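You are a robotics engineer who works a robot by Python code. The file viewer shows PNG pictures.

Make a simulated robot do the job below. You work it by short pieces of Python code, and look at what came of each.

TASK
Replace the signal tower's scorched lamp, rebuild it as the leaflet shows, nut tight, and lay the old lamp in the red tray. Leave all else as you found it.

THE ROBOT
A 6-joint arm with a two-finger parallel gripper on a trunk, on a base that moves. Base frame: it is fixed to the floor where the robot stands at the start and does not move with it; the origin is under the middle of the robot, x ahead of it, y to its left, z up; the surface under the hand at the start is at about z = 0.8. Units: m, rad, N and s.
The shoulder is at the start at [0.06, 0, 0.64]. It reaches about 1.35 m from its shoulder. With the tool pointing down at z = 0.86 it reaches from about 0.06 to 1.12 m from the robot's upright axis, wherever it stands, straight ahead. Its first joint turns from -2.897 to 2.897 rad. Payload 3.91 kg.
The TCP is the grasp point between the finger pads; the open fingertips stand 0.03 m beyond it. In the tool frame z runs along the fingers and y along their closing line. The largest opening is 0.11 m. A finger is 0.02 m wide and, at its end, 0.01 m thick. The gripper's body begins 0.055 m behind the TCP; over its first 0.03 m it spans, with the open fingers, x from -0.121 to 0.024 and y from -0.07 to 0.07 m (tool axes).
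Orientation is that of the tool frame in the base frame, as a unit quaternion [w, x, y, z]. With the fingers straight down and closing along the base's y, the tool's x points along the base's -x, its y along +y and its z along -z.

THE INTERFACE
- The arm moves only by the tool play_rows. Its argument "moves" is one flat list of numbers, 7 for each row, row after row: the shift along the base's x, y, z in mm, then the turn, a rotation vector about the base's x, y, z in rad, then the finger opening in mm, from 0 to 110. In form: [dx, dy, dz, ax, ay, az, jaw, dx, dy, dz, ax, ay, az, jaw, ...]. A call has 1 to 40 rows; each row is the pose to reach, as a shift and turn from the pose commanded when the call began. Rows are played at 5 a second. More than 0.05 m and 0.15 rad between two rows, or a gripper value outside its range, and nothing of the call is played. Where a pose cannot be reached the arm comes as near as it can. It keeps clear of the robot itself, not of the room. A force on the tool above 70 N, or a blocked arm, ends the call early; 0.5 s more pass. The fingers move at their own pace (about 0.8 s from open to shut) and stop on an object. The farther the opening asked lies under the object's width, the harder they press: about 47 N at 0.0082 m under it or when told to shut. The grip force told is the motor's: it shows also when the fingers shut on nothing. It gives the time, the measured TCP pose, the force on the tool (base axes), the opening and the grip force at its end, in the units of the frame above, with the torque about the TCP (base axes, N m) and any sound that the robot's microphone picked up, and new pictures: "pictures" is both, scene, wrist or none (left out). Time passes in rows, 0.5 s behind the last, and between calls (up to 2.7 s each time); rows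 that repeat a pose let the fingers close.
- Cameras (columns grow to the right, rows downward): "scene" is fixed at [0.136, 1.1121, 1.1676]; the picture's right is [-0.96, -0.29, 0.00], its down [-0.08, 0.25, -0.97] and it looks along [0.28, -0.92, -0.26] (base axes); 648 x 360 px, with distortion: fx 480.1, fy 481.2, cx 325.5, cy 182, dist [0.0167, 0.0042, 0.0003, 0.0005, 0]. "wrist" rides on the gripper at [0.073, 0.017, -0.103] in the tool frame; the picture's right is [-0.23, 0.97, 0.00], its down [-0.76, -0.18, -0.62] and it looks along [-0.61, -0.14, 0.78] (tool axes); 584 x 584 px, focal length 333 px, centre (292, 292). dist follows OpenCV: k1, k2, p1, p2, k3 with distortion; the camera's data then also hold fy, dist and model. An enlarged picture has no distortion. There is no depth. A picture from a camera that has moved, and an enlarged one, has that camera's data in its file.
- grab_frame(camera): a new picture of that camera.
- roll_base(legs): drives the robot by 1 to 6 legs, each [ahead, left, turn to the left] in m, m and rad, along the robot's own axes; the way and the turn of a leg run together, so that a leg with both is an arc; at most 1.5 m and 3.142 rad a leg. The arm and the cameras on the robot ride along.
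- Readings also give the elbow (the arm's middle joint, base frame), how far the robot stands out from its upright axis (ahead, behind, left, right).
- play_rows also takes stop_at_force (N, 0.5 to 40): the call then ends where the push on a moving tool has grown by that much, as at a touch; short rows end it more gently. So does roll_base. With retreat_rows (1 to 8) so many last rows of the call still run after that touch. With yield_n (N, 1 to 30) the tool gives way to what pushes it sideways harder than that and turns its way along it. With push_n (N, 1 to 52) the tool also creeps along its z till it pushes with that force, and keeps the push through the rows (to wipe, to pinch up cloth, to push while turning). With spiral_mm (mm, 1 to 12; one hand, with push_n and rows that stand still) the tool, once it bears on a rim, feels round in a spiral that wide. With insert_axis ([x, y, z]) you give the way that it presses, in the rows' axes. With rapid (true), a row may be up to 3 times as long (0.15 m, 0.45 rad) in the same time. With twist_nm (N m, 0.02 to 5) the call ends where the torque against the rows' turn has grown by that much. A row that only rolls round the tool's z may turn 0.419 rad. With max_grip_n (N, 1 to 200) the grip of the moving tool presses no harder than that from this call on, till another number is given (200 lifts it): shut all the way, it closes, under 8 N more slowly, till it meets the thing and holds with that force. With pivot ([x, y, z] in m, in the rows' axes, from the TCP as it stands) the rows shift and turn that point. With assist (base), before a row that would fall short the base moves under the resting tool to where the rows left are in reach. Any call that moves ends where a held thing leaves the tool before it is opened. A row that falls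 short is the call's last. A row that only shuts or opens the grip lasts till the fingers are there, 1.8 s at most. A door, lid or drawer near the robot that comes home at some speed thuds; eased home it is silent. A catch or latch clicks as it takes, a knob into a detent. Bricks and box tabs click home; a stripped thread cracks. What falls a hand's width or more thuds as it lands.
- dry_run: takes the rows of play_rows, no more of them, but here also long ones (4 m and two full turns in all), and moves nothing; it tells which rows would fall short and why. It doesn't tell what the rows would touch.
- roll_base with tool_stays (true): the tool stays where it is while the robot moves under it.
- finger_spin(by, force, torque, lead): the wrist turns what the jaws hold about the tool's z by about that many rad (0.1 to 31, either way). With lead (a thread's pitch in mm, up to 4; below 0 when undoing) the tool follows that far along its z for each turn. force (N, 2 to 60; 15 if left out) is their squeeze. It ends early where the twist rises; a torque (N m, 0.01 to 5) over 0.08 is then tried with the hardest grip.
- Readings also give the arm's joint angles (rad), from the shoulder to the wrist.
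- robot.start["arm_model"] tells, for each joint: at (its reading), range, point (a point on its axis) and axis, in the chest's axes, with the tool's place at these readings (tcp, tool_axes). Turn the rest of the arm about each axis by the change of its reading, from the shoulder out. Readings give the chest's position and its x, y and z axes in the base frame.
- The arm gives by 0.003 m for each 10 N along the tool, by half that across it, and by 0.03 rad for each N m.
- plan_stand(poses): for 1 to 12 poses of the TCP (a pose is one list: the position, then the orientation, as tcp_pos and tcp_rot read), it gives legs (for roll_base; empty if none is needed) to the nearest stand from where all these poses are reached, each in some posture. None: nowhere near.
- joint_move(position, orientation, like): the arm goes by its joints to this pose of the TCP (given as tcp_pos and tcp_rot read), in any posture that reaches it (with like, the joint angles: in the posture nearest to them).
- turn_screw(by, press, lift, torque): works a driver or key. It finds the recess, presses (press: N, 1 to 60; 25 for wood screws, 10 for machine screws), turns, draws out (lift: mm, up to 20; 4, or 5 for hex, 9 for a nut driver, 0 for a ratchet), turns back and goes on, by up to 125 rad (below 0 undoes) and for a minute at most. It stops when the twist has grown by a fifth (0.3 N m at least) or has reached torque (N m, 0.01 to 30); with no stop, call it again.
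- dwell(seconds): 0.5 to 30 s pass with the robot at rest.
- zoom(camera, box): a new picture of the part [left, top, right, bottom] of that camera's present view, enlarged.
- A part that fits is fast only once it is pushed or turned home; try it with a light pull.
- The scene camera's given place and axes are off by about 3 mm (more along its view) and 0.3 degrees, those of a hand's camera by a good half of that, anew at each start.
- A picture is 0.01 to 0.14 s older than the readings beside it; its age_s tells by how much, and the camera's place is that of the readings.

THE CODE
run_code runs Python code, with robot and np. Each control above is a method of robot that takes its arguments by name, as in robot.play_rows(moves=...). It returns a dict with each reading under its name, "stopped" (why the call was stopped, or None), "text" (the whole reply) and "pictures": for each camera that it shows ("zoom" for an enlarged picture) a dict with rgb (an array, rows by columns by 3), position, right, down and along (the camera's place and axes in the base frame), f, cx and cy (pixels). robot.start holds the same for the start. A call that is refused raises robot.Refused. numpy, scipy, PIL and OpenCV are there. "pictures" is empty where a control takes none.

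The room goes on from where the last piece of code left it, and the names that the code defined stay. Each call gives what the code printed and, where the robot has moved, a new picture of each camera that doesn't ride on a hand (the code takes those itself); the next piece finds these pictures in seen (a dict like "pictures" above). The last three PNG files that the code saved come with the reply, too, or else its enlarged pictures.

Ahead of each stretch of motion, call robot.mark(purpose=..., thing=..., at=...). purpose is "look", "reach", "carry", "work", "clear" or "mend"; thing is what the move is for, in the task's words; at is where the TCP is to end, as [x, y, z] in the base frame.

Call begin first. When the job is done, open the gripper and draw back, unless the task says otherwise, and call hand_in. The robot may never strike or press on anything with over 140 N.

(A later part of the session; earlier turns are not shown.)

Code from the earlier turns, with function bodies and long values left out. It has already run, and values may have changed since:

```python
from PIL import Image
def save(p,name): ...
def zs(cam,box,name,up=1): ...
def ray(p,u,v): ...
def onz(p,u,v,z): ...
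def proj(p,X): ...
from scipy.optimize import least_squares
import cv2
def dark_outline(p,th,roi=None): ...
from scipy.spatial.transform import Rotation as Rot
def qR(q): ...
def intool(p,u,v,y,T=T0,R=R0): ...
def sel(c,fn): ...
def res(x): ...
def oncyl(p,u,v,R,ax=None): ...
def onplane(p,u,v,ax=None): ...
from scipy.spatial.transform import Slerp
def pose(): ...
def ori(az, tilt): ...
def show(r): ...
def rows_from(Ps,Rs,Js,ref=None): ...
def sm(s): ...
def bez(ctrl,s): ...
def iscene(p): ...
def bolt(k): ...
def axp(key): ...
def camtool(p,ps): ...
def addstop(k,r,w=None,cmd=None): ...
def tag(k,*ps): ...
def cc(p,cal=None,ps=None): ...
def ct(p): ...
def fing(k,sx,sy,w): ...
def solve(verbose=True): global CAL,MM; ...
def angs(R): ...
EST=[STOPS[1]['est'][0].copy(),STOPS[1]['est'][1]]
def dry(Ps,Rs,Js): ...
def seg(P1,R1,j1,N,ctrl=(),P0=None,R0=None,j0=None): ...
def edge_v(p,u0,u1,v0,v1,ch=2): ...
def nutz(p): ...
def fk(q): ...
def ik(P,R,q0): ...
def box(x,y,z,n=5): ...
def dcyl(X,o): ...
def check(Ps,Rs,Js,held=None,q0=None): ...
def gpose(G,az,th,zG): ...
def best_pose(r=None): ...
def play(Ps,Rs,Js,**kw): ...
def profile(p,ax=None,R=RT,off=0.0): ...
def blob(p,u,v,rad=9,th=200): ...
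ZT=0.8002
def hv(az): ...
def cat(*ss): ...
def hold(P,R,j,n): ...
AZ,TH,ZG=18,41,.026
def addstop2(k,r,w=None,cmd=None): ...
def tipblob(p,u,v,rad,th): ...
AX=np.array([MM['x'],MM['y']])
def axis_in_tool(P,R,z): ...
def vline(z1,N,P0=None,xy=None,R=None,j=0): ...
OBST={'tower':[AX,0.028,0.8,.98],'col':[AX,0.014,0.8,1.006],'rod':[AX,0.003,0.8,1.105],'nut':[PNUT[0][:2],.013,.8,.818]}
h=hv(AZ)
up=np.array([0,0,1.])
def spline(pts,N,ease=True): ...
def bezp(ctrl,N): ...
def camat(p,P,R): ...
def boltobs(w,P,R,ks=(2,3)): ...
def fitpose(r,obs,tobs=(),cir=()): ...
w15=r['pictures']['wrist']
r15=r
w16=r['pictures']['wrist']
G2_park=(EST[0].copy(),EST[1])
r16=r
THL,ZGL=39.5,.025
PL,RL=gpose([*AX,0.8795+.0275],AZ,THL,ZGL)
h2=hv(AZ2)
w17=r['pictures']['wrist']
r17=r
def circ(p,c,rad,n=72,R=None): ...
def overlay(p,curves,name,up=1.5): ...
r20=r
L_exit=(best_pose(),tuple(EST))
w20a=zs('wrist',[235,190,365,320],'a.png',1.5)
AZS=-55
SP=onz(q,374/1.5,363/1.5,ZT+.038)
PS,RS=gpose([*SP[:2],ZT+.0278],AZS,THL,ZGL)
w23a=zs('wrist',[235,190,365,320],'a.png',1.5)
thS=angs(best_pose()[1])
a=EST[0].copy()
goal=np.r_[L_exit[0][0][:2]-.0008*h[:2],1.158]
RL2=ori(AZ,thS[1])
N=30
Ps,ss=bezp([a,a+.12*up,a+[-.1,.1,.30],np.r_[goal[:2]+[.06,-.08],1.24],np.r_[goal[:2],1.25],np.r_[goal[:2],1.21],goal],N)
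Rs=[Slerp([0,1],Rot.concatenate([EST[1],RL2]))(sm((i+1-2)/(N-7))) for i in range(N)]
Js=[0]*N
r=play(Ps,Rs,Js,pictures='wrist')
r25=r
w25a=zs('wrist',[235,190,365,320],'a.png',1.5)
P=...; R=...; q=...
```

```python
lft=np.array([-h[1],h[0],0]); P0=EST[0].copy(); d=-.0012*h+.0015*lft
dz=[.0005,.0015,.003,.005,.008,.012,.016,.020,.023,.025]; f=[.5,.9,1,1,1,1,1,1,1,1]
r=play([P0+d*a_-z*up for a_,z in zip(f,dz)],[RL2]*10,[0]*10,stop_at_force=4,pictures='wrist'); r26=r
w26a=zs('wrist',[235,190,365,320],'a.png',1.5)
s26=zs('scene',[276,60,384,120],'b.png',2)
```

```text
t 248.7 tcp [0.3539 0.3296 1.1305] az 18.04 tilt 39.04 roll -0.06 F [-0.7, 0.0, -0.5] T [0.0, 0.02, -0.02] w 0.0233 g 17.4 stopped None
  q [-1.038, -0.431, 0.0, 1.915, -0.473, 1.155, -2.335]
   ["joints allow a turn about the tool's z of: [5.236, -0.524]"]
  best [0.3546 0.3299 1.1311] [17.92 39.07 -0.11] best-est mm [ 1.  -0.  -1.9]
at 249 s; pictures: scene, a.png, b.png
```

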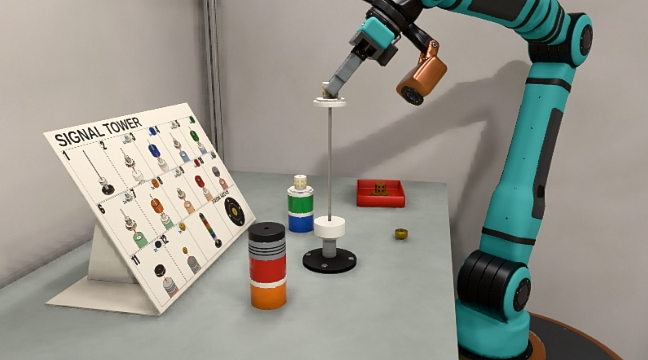

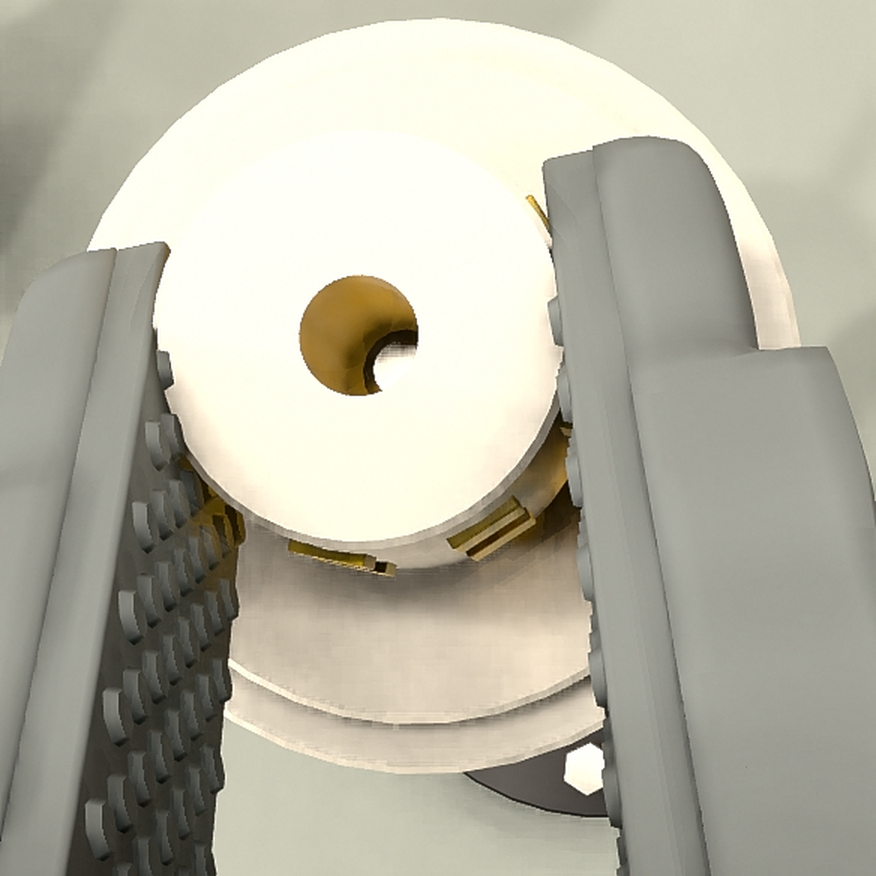

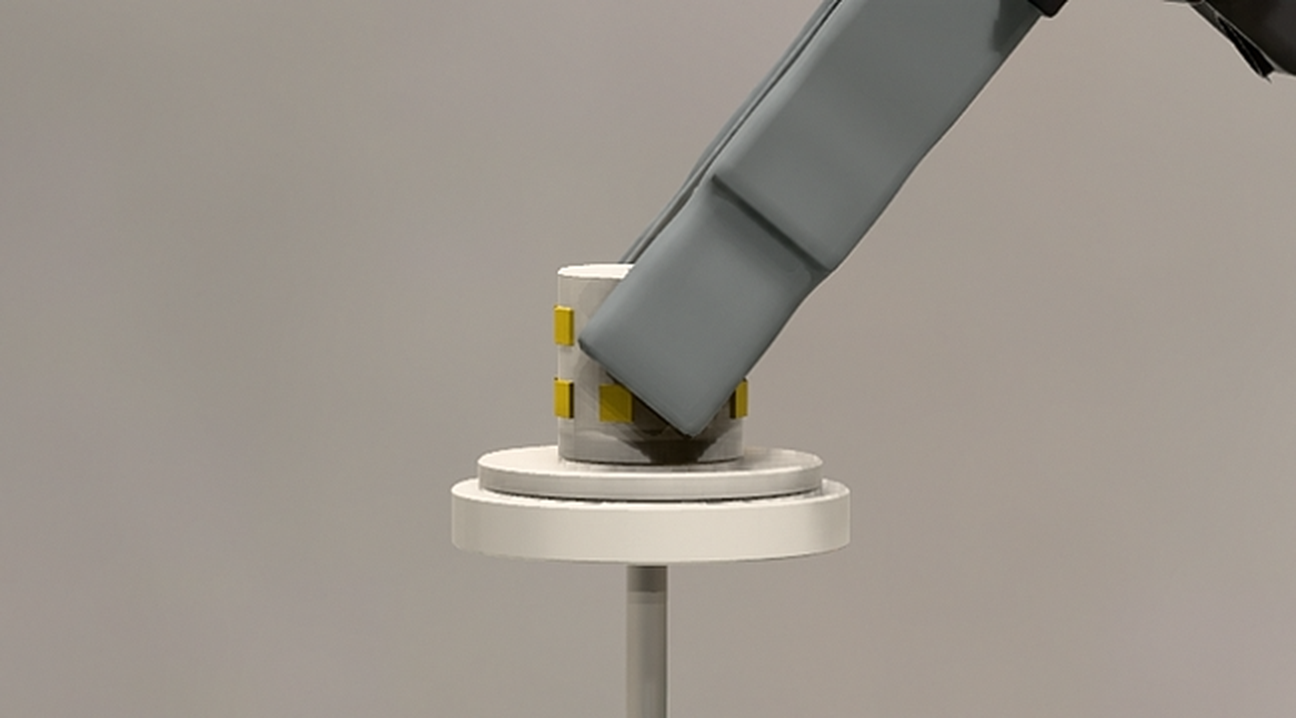

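```python
L_thread=(best_pose(),tuple(EST))
P0=EST[0].copy(); N=34; ss=np.interp(np.arange(1,N+1),[0,1,N-4,N],[0,.015,.95,1])
Ps=[P0+.0004*h*min(1,5*s)+(0.9225-P0[2])*s*up for s in ss]
check(Ps,[RL2]*N,[0]*N,held=(.013,))
r=play(Ps,[RL2]*N,[0]*N,stop_at_force=5,pictures='wrist'); r27=r; save(r['pictures']['wrist'],'a.png')
s27=zs('scene',[276,185,384,245],'b.png',2)
```

```text
near: [(('cam', 'rod'), 7, 23), (('fing', 'rod'), 9, 1), (('fing', 'tower'), 13, 33), (('rail', 'rod'), 29, 13)]
q range [-1.04 -0.44  1.92 -0.61  0.82 -2.33] [-1.04 -0.42  2.29 -0.48  1.15 -2.1 ] max step 0.01 row mm 6.8
t 258.1 tcp [0.3533 0.3283 0.9259] az 18.04 tilt 39.04 roll -0.06 F [-0.2, -0.6, 0.8] T [0.01, -0.01, 0.0] w 0.0233 g 16.9 stopped stopped in row 34: the force on the tool changed by as much as was asked; the commanded pose now lies on the row's line, as far along as the tool got
  q [-1.037, -0.424, 0.0, 2.288, -0.6, 0.827, -2.107]
   ["joints allow a turn about the tool's z of: [5.061, -0.873]", "stopped in row 34: the force on the tool changed by as much as was asked; the commanded pose now lies on the row's line, as far along as the tool got"]
  best [0.3545 0.3295 0.9254] [17.99 39.02 -0.07] best-est mm [0. 0. 0.]
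at 258 s; pictures: scene, a.png, b.png
```

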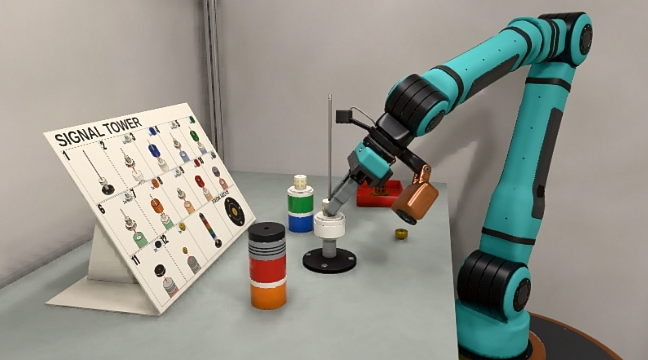

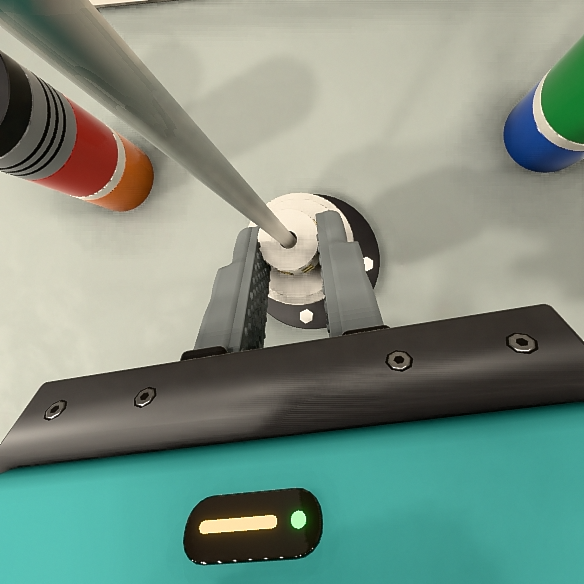

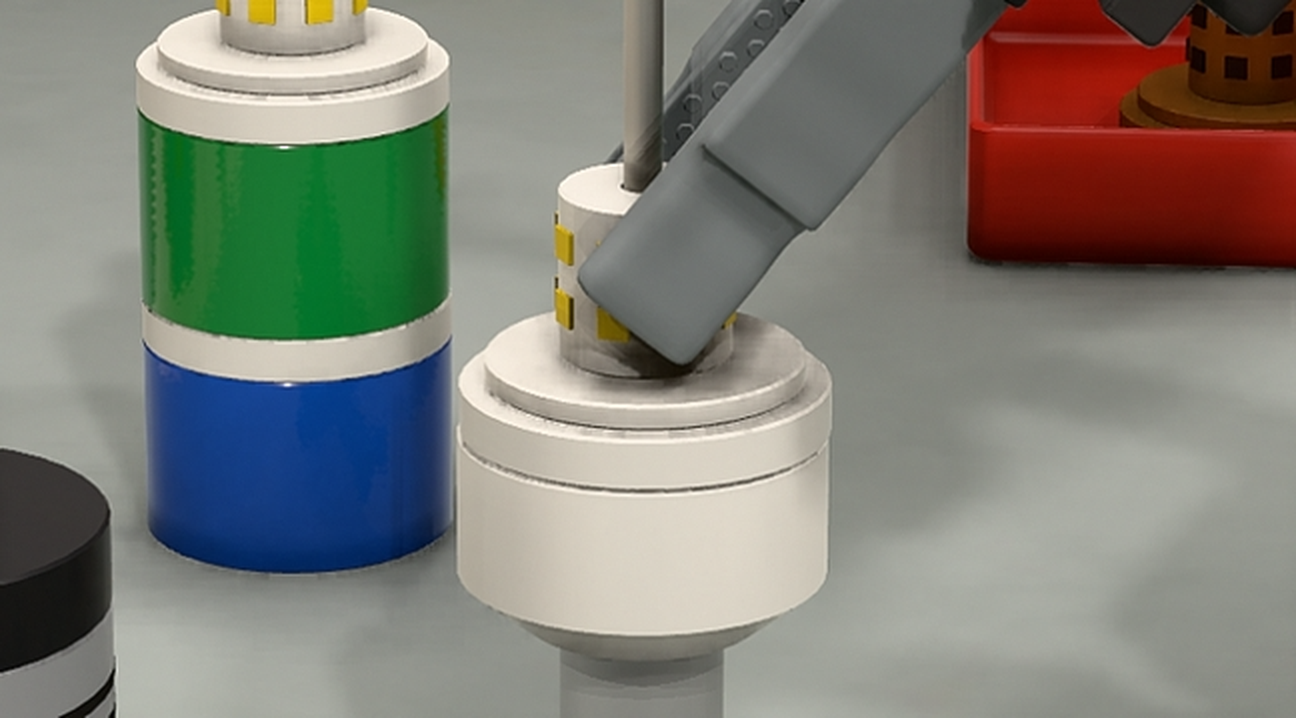

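```python
OBST['tower']=[AX,.028,.8,.892]; OBST['col']=[AX,.014,.8,.918]
a=EST[0].copy(); Pk=G2_park[0]+[0,0,.0003]; Rk=ori(10.1,41.0)
N=22
Ps,ss=bezp([a,a-.05*h+.003*up,a-.11*h+[0,.015,0.005],a-.12*h+.02*up+[0,-.02,0],Pk-.12*h2+.09*up+[0,.02,0],Pk-.06*h2+.03*up,Pk],N)
sl=Slerp([0,1],Rot.concatenate([EST[1],Rk])); Rs=[sl(s) for s in ss]; Js=[46+(78-46)*sm((s-.25)/.4) for s in ss]
check(Ps,Rs,Js)
robot.mark(purpose='clear',thing='new lamp',at=(a-.05*h).round(4).tolist())
r=play(*hold(a,EST[1],46,3))
robot.mark(purpose='reach',thing='lower stack: blue lens, lamp, green lens, lamp',at=Pk.round(4).tolist())
r=play(Ps,Rs,Js,pictures='wrist'); w28=r['pictures']['wrist']; r28=r
def holec(w,u,v,th=None):
    g=w['rgb'].astype(float).mean(2); g=cv2.GaussianBlur(g,(0,0),.7); win=g[v-30:v+31,u-30:u+31]
    th=(np.median(g[v-8:v+9,u-8:u+9])+np.median(np.r_[win[0],win[-1],win[:,0],win[:,-1]]))/2 if th is None else th
    n,lab,st,cen=cv2.connectedComponentsWithStats((win<th).astype(np.uint8)); i=lab[30,30]
    c=max(cv2.findContours((lab==i).astype(np.uint8),cv2.RETR_EXTERNAL,cv2.CHAIN_APPROX_NONE)[0],key=len); e=cv2.fitEllipse(c)
    return np.round([e[0][0]+u-30+.5,e[0][1]+v-30+.5,*e[1]],2)
print([holec(w,221,160) for w in (w15,w16,w17,w28)])
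Image.fromarray(np.hstack([w17['rgb'],w28['rgb']])).save('a.png')
s28=zs('scene',[260,170,368,230],'b.png',2)
```

```text
near: [(('fing', 'tower'), 4, 0), (('orange', 'table'), 4, 21), (('fing', 'col'), 9, 0), (('cam', 'rod'), 9, 0), (('fing', 'G2'), 10, 18), (('rail', 'G2'), 17, 21), (('fing', 'rod'), 20, 0), (('rail', 'G2c'), 20, 21), (('fing', 'table'), 21, 21), (('orange', 'nut'), 23, 15), (('fing', 'G2c'), 24, 18), (('rail', 'rod'), 31, 0), (('side', 'G2'), 44, 21), (('orange', 'foot'), 45, 21)]
q range [-1.21 -0.62  2.29 -0.66  0.49 -2.43] [-0.54 -0.42  2.44 -0.47  1.   -1.94] max step 0.09 row mm 22.8
t 259.1 tcp [0.3549 0.3298 0.9269] az 18.04 tilt 39.04 roll -0.06 F [0.5, 1.1, -0.2] T [0.05, -0.02, -0.02] w 0.0466 g 0.0 stopped None
  q [-1.037, -0.422, 0.0, 2.286, -0.599, 0.827, -2.108]
   ['mean force: [-0.19, 0.08, 0.08]', "joints allow a turn about the tool's z of: [5.061, -0.873]"]
  best [0.3553 0.3306 0.9259] [18.01 38.99 -0.07] best-est mm [0.7 1.1 0.5]
t 263.9 tcp [0.4624 0.1838 0.8514] az 10.09 tilt 40.56 roll -0.14 F [0.2, -0.1, 0.4] T [0.0, 0.0, 0.0] w 0.0779 g 0.1 stopped None
  q [-0.534, -0.421, 0.0, 2.435, -0.492, 0.501, -2.424]
   ["joints allow a turn about the tool's z of: [5.411, -0.524]"]
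  best [0.4632 0.1844 0.8507] [ 9.98 40.63 -0.15] best-est mm [-0.1  0.8  0.6]
[array([220.63, 160.25,  35.62,  37.7 ]), array([220.39, 160.45,  35.92,  36.89]), array([220.17, 166.55,  36.12,  38.02]), array([231.3 , 168.77,  35.57,  37.6 ])]
at 264 s; pictures: scene, a.png, b.png
```

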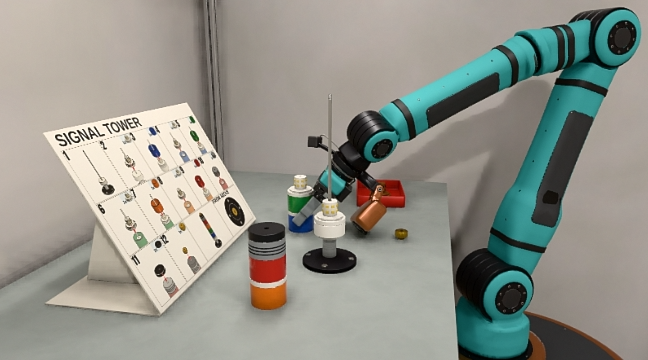

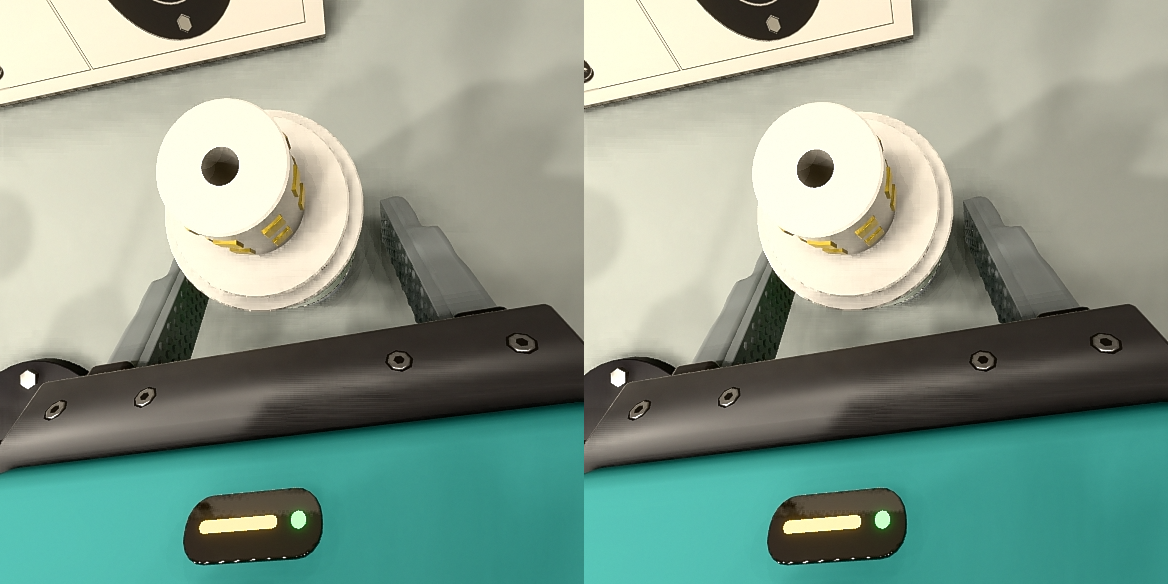

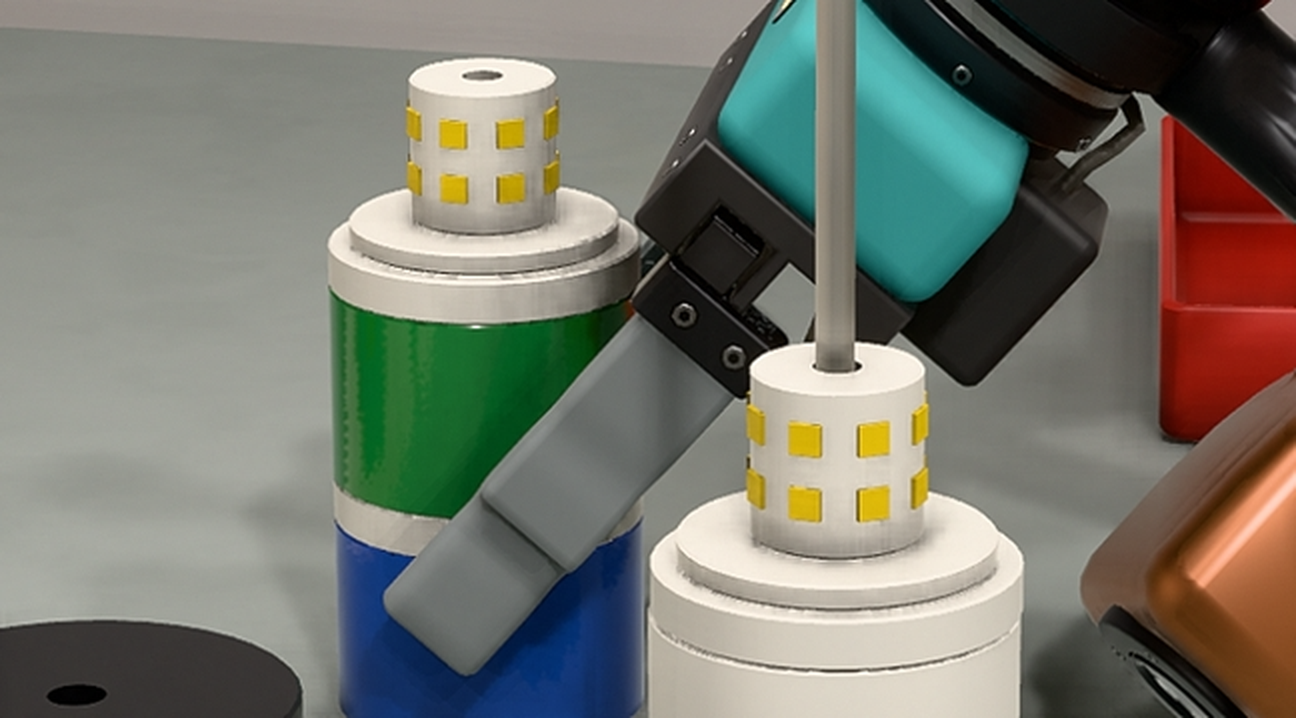

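```python
def toolpt(w,u,v,hz,R):
    # point on a wrist ray, hz above the TCP, as (along, left) from the TCP
    q=camat(w,np.zeros(3),R); X=onz(q,u,v,hz); az=angs(R)[0]; hh=hv(az); return np.array([X@hh,X@[-hh[1],hh[0],0]])
for w,rr in ((w15,r15),(w16,r16),(w17,r17),(w28,r28)):
    P,R=best_pose(rr); c=holec(w,222,163); print((toolpt(w,c[0],c[1],.126-(.0500 if w is not w28 else .0508),R)*1000).round(2))
l2=np.array([-h2[1],h2[0],0]); Pn=EST[0]-.002*l2
r=play(*seg(Pn,EST[1],63,3),pictures='wrist'); w29=r['pictures']['wrist']; r29=r
P,R=best_pose(); c=holec(w29,222,165); print(c,(toolpt(w29,c[0],c[1],.126-(P[2]-.7999),R)*1000).round(2))
```

```text
[13.2  -2.11]
[13.34 -1.91]
[12.45 -1.72]
[12.28 -3.5 ]
t 265.4 tcp [0.4634 0.1822 0.8499] az 10.14 tilt 40.49 roll 0.24 F [-0.4, -0.7, -0.3] T [-0.03, 0.01, 0.01] w 0.0633 g 0.0 stopped None
  q [-0.531, -0.421, 0.0, 2.435, -0.494, 0.504, -2.429]
   ["joints allow a turn about the tool's z of: [5.411, -0.524]"]
  best [0.4637 0.1827 0.8502] [10.23 40.54  0.22] best-est mm [0.1 1.  0.1]
[222.92 170.86  35.18  37.29] [12.14 -1.79]
at 265 s; pictures: scene
```

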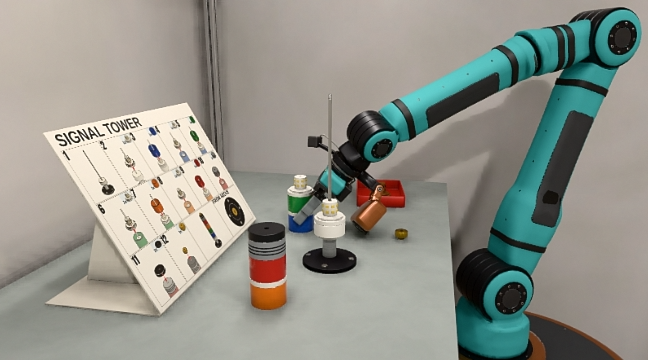

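```python
r=play(*hold(EST[0],EST[1],0,4),max_grip_n=25,pictures='wrist'); w30=r['pictures']['wrist']; r30=r
P,R=best_pose(); c=holec(w30,222,167); HG2=P[2]-.7999; tp=toolpt(w30,c[0],c[1],.118-HG2,R); print(c,(tp*1000).round(2),HG2)
th2=angs(R)[1]; RG2=ori(AZ,th2)
# FK reads about 1.1 mm too far left at the tower
goal=np.r_[AX-tp[0]*h[:2]-tp[1]*lft[:2]+.0011*lft[:2],1.105+.007+HG2]; print(goal)
a=EST[0].copy(); EST[0],EST[1]=P,R; a=P.copy()
N=30
Ps,ss=bezp([a,a+.12*up,a+[0,0,.33],np.r_[goal[:2]+[.05,-.07],1.24],np.r_[goal[:2],1.235],np.r_[goal[:2],1.20],goal],N)
Rs=[Slerp([0,1],Rot.concatenate([EST[1],RG2]))(sm((i+1-2)/(N-7))) for i in range(N)]; Js=[0]*N
OBST.pop('G2'); OBST.pop('G2c')
check(Ps,Rs,Js,held=(.028,)); print(np.round(Ps[-9:],4)); print('acc',np.abs(np.diff(np.vstack([a,a,Ps,goal]),2,axis=0)).max(0)/.04)
```

```text
t 266.7 tcp [0.4638 0.1819 0.8499] az 10.27 tilt 40.89 roll 0.21 F [-0.4, -0.1, -0.1] T [-0.01, 0.02, -0.01] w 0.0542 g 23.8 stopped None
  q [-0.529, -0.422, 0.0, 2.436, -0.497, 0.499, -2.428]
   ['mean force: [-0.16, 0.09, 0.09]', "joints allow a turn about the tool's z of: [5.411, -0.524]"]
  best [0.4642 0.1822 0.8505] [10.28 40.86  0.19] best-est mm [0.6 0.6 0.4]
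[222.54 166.31  35.27  36.72] [16.52  0.52] 0.050627902119428136
[0.35437384 0.32959297 1.1626279 ]
near: [(('orange', 'table'), 7, 0), (('fing', 'table'), 23, 0), (('fing', 'rod'), 38, 29), (('orange', 'nut'), 42, 0), (('orange', 'foot'), 47, 0)]
q range [-1.05 -0.49  1.77 -0.5   0.5  -2.72] [-0.53 -0.42  2.43 -0.28  1.23 -2.34] max step 0.06 row mm 24.5
[[0.3853 0.2874 1.2089]
 [0.3745 0.302  1.2111]
 [0.365  0.315  1.2072]
 [0.3585 0.3239 1.1977]
 [0.3555 0.328  1.1863]
 [0.3546 0.3293 1.1764]
 [0.3544 0.3296 1.1689]
 [0.3544 0.3296 1.1642]
 [0.3544 0.3296 1.1626]]
acc [0.0873201  0.11933718 0.15313558]
at 267 s; pictures: scene
```

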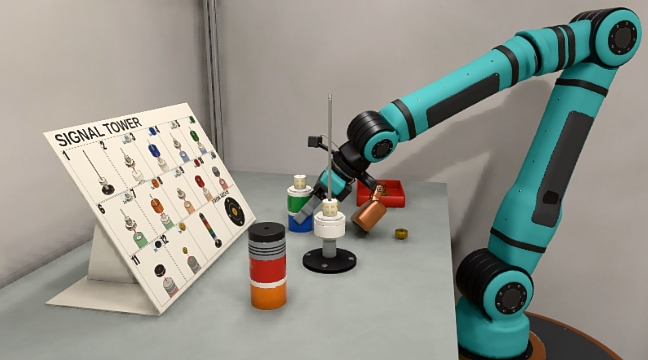

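```python
goal[2]=1.105+.005-.036+HG2; N=34
Ps,ss=bezp([a,a+.12*up,a+[0,0,.33],np.r_[goal[:2]+[.07,-.10],1.25],np.r_[goal[:2],1.26],np.r_[goal[:2],1.23],np.r_[goal[:2],1.19],np.r_[goal[:2],1.16],goal],N)
Rs=[Slerp([0,1],Rot.concatenate([EST[1],RG2]))(sm((i+1-2)/(N-10))) for i in range(N)]; Js=[0]*N
check(Ps,Rs,Js,held=(.028,)); print(np.round(np.c_[np.linalg.norm(np.array(Ps)[-14:,:2]-goal[:2],axis=1),np.array(Ps)[-14:,2]-HG2-1.105],4))
```

```text
near: [(('orange', 'table'), 6, 0), (('fing', 'table'), 22, 0), (('fing', 'rod'), 25, 33), (('orange', 'nut'), 42, 0), (('orange', 'foot'), 47, 0)]
q range [-1.05 -0.49  1.75 -0.51  0.5  -2.74] [-0.53 -0.41  2.43 -0.26  1.24 -2.31] max step 0.06 row mm 24.2
[[ 0.0943  0.0427]
 [ 0.0761  0.0558]
 [ 0.0562  0.0642]
 [ 0.0358  0.0662]
 [ 0.0178  0.0592]
 [ 0.0069  0.045 ]
 [ 0.0022  0.0291]
 [ 0.0006  0.0142]
 [ 0.0001  0.0011]
 [ 0.     -0.01  ]
 [ 0.     -0.0189]
 [ 0.     -0.0255]
 [ 0.     -0.0296]
 [ 0.     -0.031 ]]
at 267 s; pictures: none, as the robot has not moved
```

```python
robot.mark(purpose='carry',thing='lower stack: blue lens, lamp, green lens, lamp',at=np.r_[goal[:2],.8875+HG2].round(4).tolist())
r=play(Ps,Rs,Js,pictures='wrist'); w31=r['pictures']['wrist']; r31=r; save(w31,'a.png')
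s31=zs('scene',[258,30,402,110],'b.png',2); s31b=zs('scene',[276,60,384,120],'c.png',2)
w31b=zs('wrist',[280,240,378,338],'d.png',1.5)
def edges_u(p,v,u0,u1):
    g=p['rgb'][v-2:v+3].astype(float).mean(0); d=np.linalg.norm(np.diff(g,axis=0),axis=1); out=[]
    for u in (u0,u1):
        i=u-7+d[u-7:u+8].argmax(); k=np.arange(i-2,i+3); w=d[k]**2; out.append(1+(w*k).sum()/w.sum())
    return out
def mid(p,z,R=.028,front=0):
    q=cc(p); n=q['position'][:2]-AX; n/=np.linalg.norm(n); t=np.array([-n[1],n[0]])
    uv=proj(q,np.array([[*(AX+t*R),z],[*(AX-t*R),z]])); v=int(uv[:,1].mean()); e=edges_u(p,v,*sorted(int(x) for x in uv[:,0]))
    o=[onplane(q,u,v+.5)[0] for u in e]; return round(-np.mean(o)*1000,2),round(abs(o[1]-o[0])*1000,1)
zb=best_pose()[0][2]-HG2; print('zb',zb,'forward offsets: rod',mid(s31b,1.06,.003),[mid(s31b,zb+x) for x in (.004,.015)],[mid(s31,zb+x) for x in (.004,.07,.084)])
print(holec(w31,222,167))
```

```text
t 273.8 tcp [0.3546 0.3294 1.125 ] az 18.02 tilt 40.77 roll -0.04 F [0.3, 0.0, -1.6] T [0.03, -0.01, 0.01] w 0.0542 g 23.3 stopped None
  q [-1.051, -0.44, 0.0, 1.941, -0.51, 1.126, -2.304]
   ["joints allow a turn about the tool's z of: [5.236, -0.698]"]
  best [0.3543 0.3301 1.1246] [17.99 40.85 -0.  ] best-est mm [-0.   0.5 -0.1]
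code57:7: RuntimeWarning: Mean of empty slice.
  g=p['rgb'][v-2:v+3].astype(float).mean(0); d=np.linalg.norm(np.diff(g,axis=0),axis=1); out=[]
numpy/_core/_methods.py:136: RuntimeWarning: invalid value encountered in divide
  ret = um.true_divide(
zb 1.073946095890586 forward offsets: rod (np.float64(nan), np.float64(nan)) [(np.float64(0.02), np.float64(55.4)), (np.float64(-0.02), np.float64(55.4))] [(np.float64(-0.0), np.float64(55.5)), (np.float64(1.47), np.float64(53.0)), (np.float64(-0.01), np.float64(55.8))]
[222.61 166.15  34.94  36.9 ]
at 274 s; pictures: scene, b.png, c.png, d.png
```

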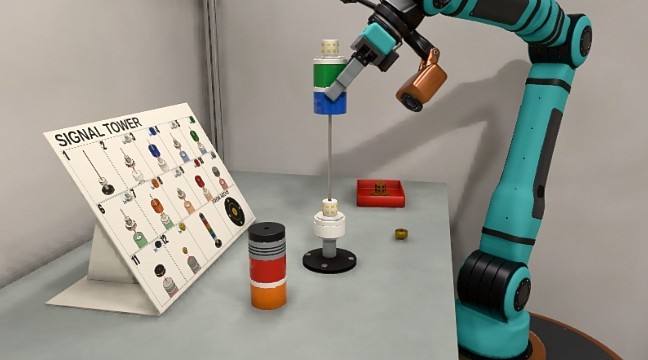

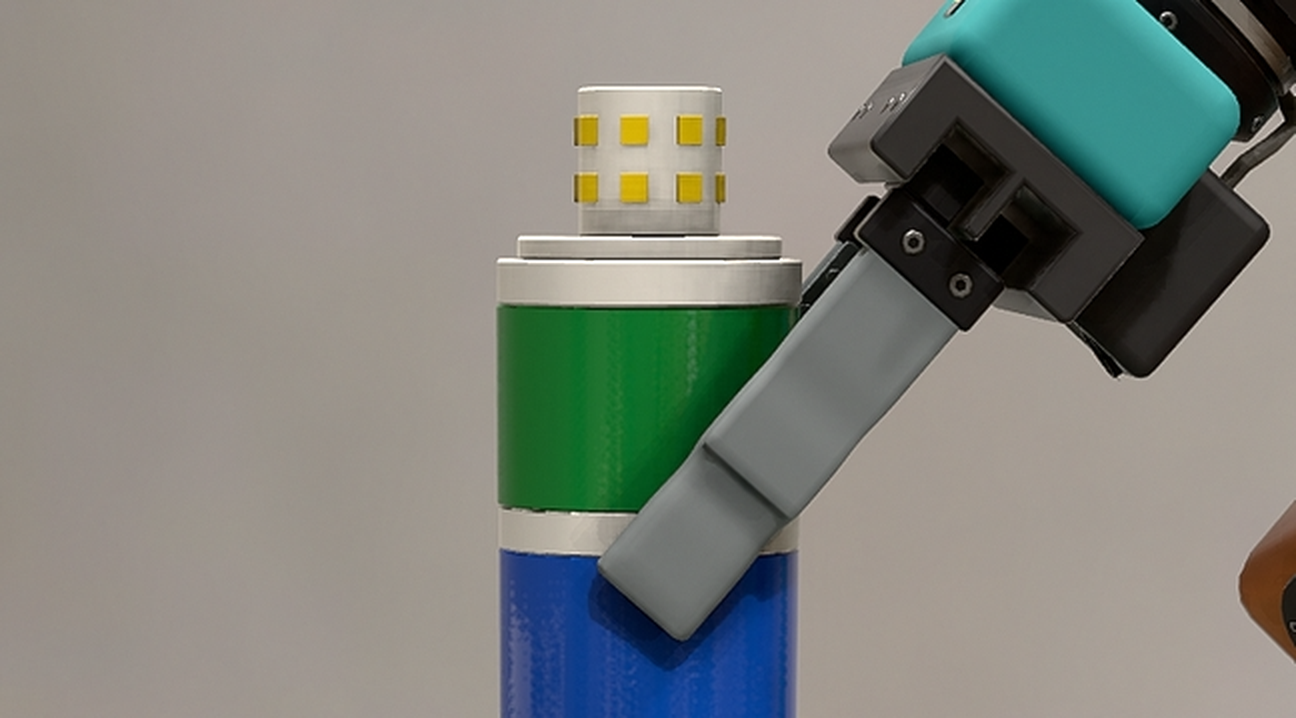

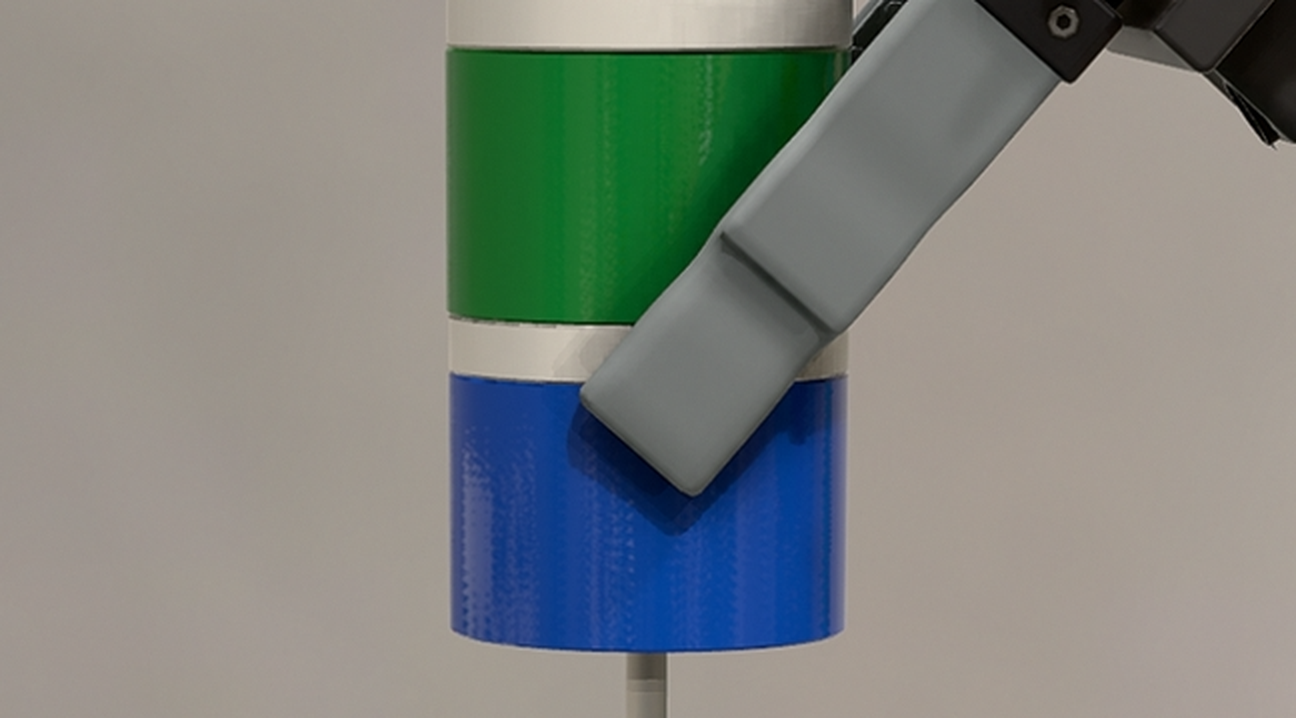

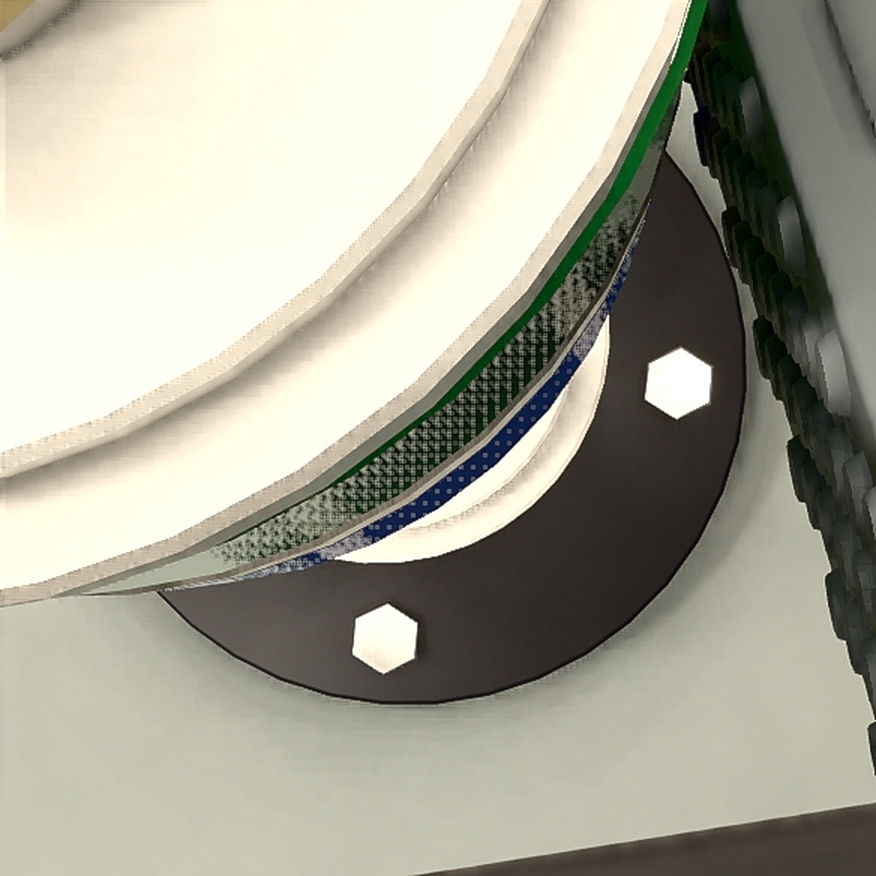

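```python
P,R=fitpose(r,[(w31b,385.5/1.5,638.5/1.5,bolt(2)(MM),1.),(w31b,678.5/1.5,383.5/1.5,bolt(3)(MM),1.)])
def off(X): d=X[:2]-AX; return (np.array([d@h[:2],d@lft[:2]])*1000).round(2)
c=holec(w31,222,167); print('top hole',off(onz(camat(w31,P,R),c[0],c[1],P[2]-HG2+.118)),'grip point',off(P+R.apply([0,0,.0255])),angs(R))
print('rod',mid(s31b,1.068,.003))
```

```text
fit [-0.22 -0.88  0.05 -0.77  0.19  0.02] [ 0.1  0.3  0.4 -0.1]
top hole [-0.3   0.67] grip point [-0.2   0.29] [1.803e+01 4.083e+01 4.000e-02]
rod (np.float64(0.08), np.float64(5.7))
at 274 s; pictures: none, as the robot has not moved
```

```python
P0=EST[0].copy(); dz=[.001,.003,.006,.010,.015,.020,.025,.030,.035,.040,.044,.047,.050,.052,.053]
r=play([P0-.0004*lft*min(1,z/.003)-z*up for z in dz],[RG2]*len(dz),[0]*len(dz),stop_at_force=4,pictures='wrist'); w32=r['pictures']['wrist']; r32=r
s32=zs('scene',[258,58,402,138],'b.png',2); print(holec(w32,222,167)); save(w32,'a.png')
```

```text
t 277.2 tcp [0.3538 0.3279 1.0719] az 18.07 tilt 40.75 roll 0.06 F [0.1, -0.9, -1.0] T [0.0, 0.05, -0.04] w 0.0542 g 23.0 stopped None
  q [-1.049, -0.45, 0.0, 2.044, -0.532, 1.045, -2.253]
   ["joints allow a turn about the tool's z of: [5.236, -0.698]"]
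  best [0.3544 0.3295 1.0715] [ 1.794e+01  4.079e+01 -1.000e-02] best-est mm [-0.1  0.2 -0.1]
[222.47 166.17  35.01  37.18]
at 277 s; pictures: scene, b.png, a.png
```

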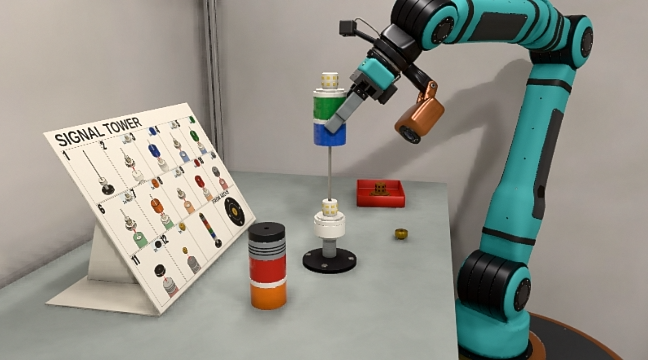

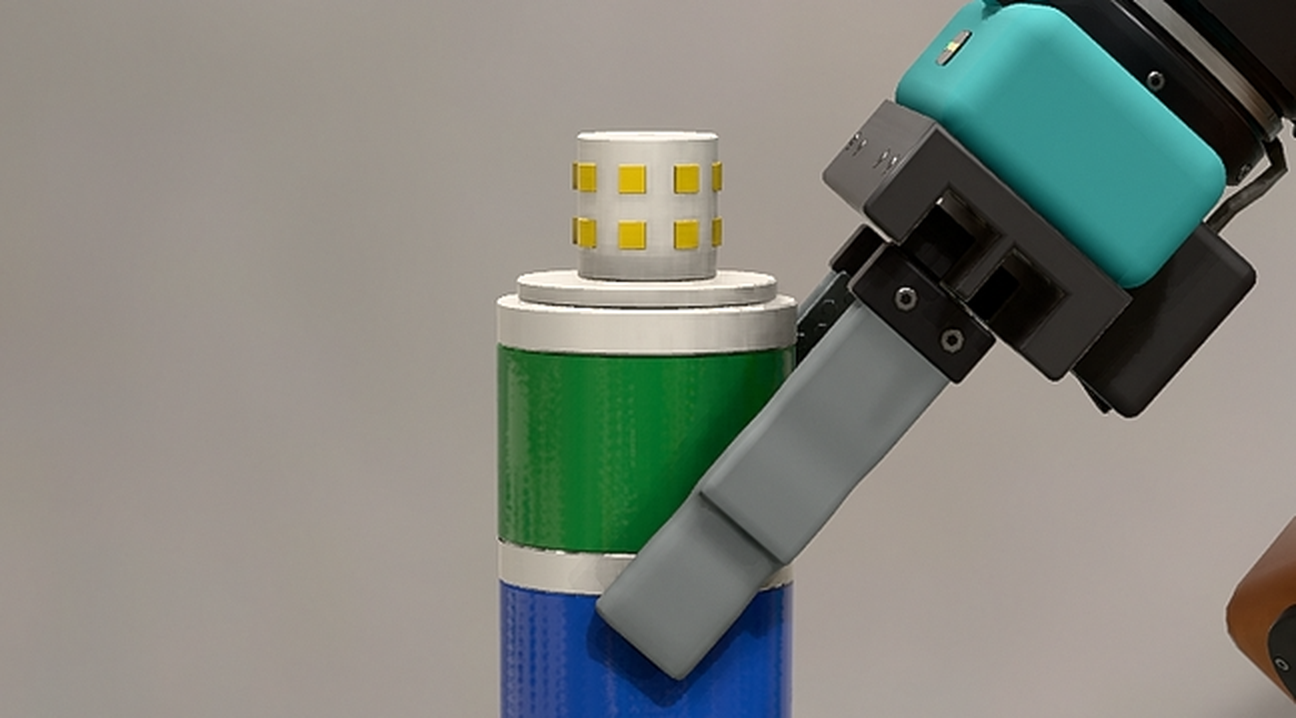

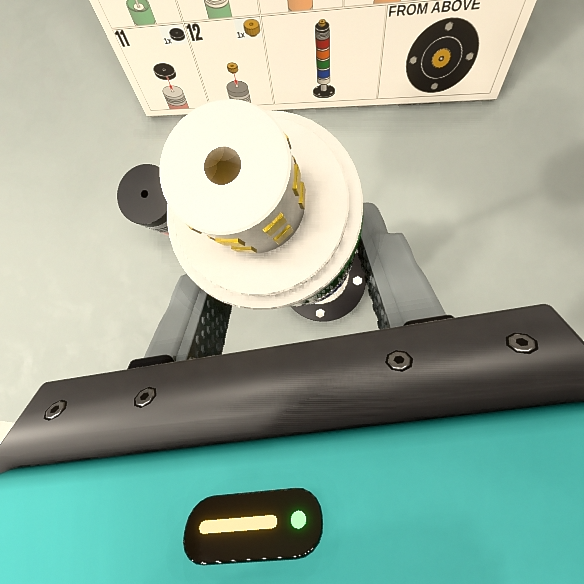

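```python
P0=EST[0].copy(); N=26; ss=np.interp(np.arange(1,N+1),[0,1,N-5,N],[0,.02,.92,1])
Ps=[P0-.0002*h*s+(0.935-P0[2])*s*up for s in ss]
r=play(Ps,[RG2]*N,[0]*N,stop_at_force=5,pictures='wrist'); r33=r; w33=r['pictures']['wrist']; save(w33,'a.png')
s33=zs('scene',[276,180,384,240],'b.png',2); s33b=zs('scene',[276,135,384,195],'c.png',2)
print(profile(s33,off=-.02),profile(s33,off=.02),profile(s33b,off=.01))
```

```text
t 283.6 tcp [0.3532 0.3286 0.9421] az 18.02 tilt 40.77 roll -0.04 F [-0.8, 0.7, -0.2] T [-0.01, 0.02, -0.03] w 0.0542 g 23.6 stopped stopped in row 25: the force on the tool changed by as much as was asked; the commanded pose now lies on the row's line, as far along as the tool got
  q [-1.049, -0.436, 0.0, 2.271, -0.63, 0.841, -2.091]
   ["joints allow a turn about the tool's z of: [5.061, -0.873]", "stopped in row 25: the force on the tool changed by as much as was asked; the commanded pose now lies on the row's line, as far along as the tool got"]
  best [0.3544 0.3299 0.9426] [ 1.803e+01  4.088e+01 -2.000e-02] best-est mm [0. 0. 0.]
[0.8581 0.8801 0.8884 0.8919 0.9282 0.9359] [0.8583 0.8799 0.8883 0.8908 0.8924 0.9345 0.9581 0.9601] [0.9453 0.9495 0.9724 0.9794 0.9811 0.9844 0.9881 1.0131 1.0164]
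at 284 s; pictures: scene, a.png, b.png, c.png
```

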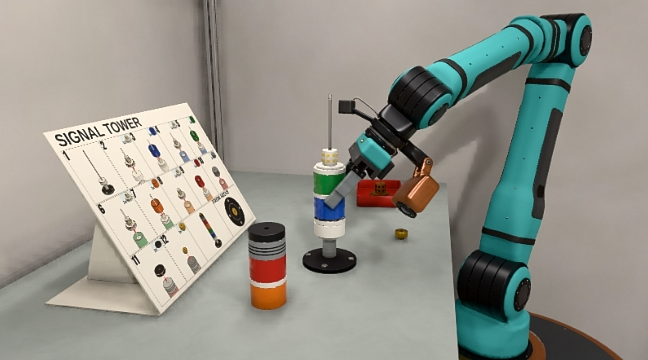

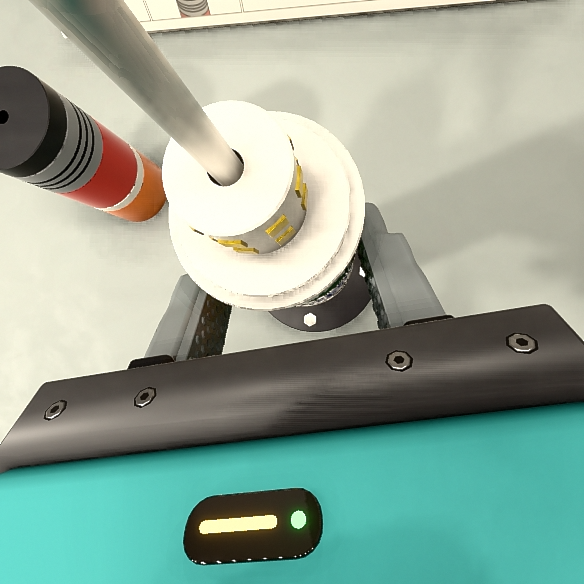

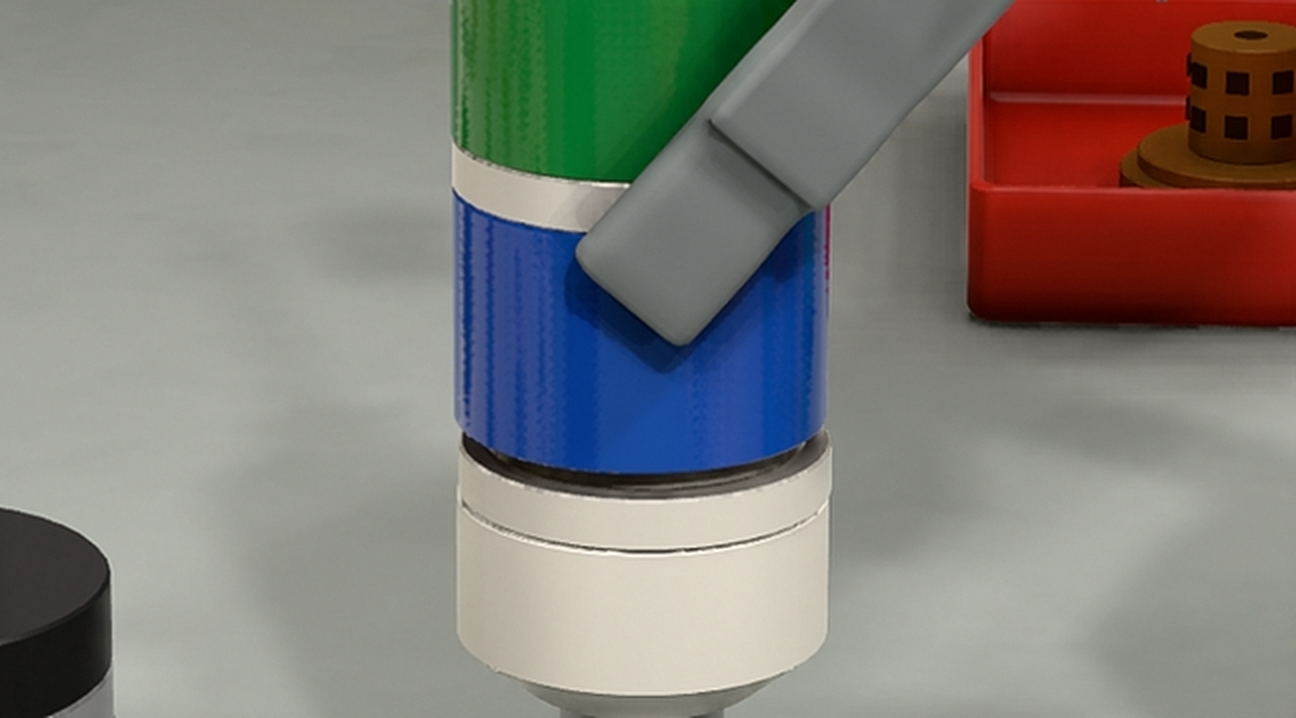

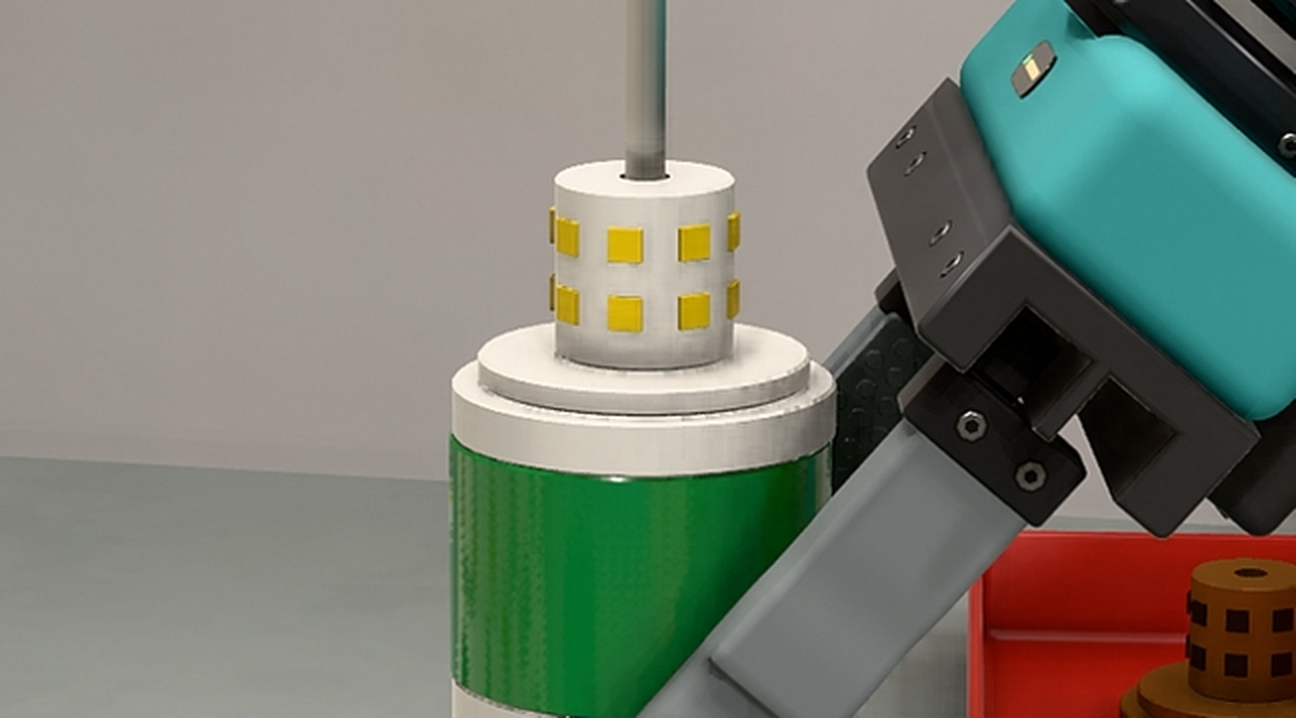

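```python
q=camat(w31b,P,R)
pts=np.array([onz(q,u/1.5,v/1.5,.8875)[:2] for u,v in ((609,330),(605,380),(590,430),(555,487),(500,535),(450,555),(400,562),(345,559))])
f=least_squares(lambda c:np.linalg.norm(pts-c,axis=1)-.0278,AX); print('lamp1',off(f.x),(f.fun*1000).round(2))
print('fwd: lens',mid(s33,.897),'lamp1',mid(s33,.884),'base',mid(s33,.868),'lamp3',mid(s33b,.976))
P2,R2=fitpose(r,boltobs(w33,*best_pose(),ks=(2,))); print('grip',off(P2+R2.apply([0,0,.0255])))
w33a=zs('wrist',[175,118,273,216],'a.png',1.5)
overlay(w33a,[circ(camat(w33a,P2,R2),[*AX,1.0095],.003,24)],'a.png')
w33b=zs('wrist',[265,240,375,350],'b.png',1.5)
```

```text
lamp1 [-0.7  -0.73] [-0.23 -0.17 -0.02  0.18  0.4   0.13 -0.21 -0.34]
fwd: lens (np.float64(-0.23), np.float64(54.0)) lamp1 (np.float64(-0.37), np.float64(55.9)) base (np.float64(-0.03), np.float64(55.9)) lamp3 (np.float64(0.1), np.float64(56.0))
fit [ 0.05 -0.76 -0.07 -0.28 -0.02  0.05] [0.5 0. ]
grip [0.07 0.1 ]
at 284 s; pictures: a.png, b.png
```

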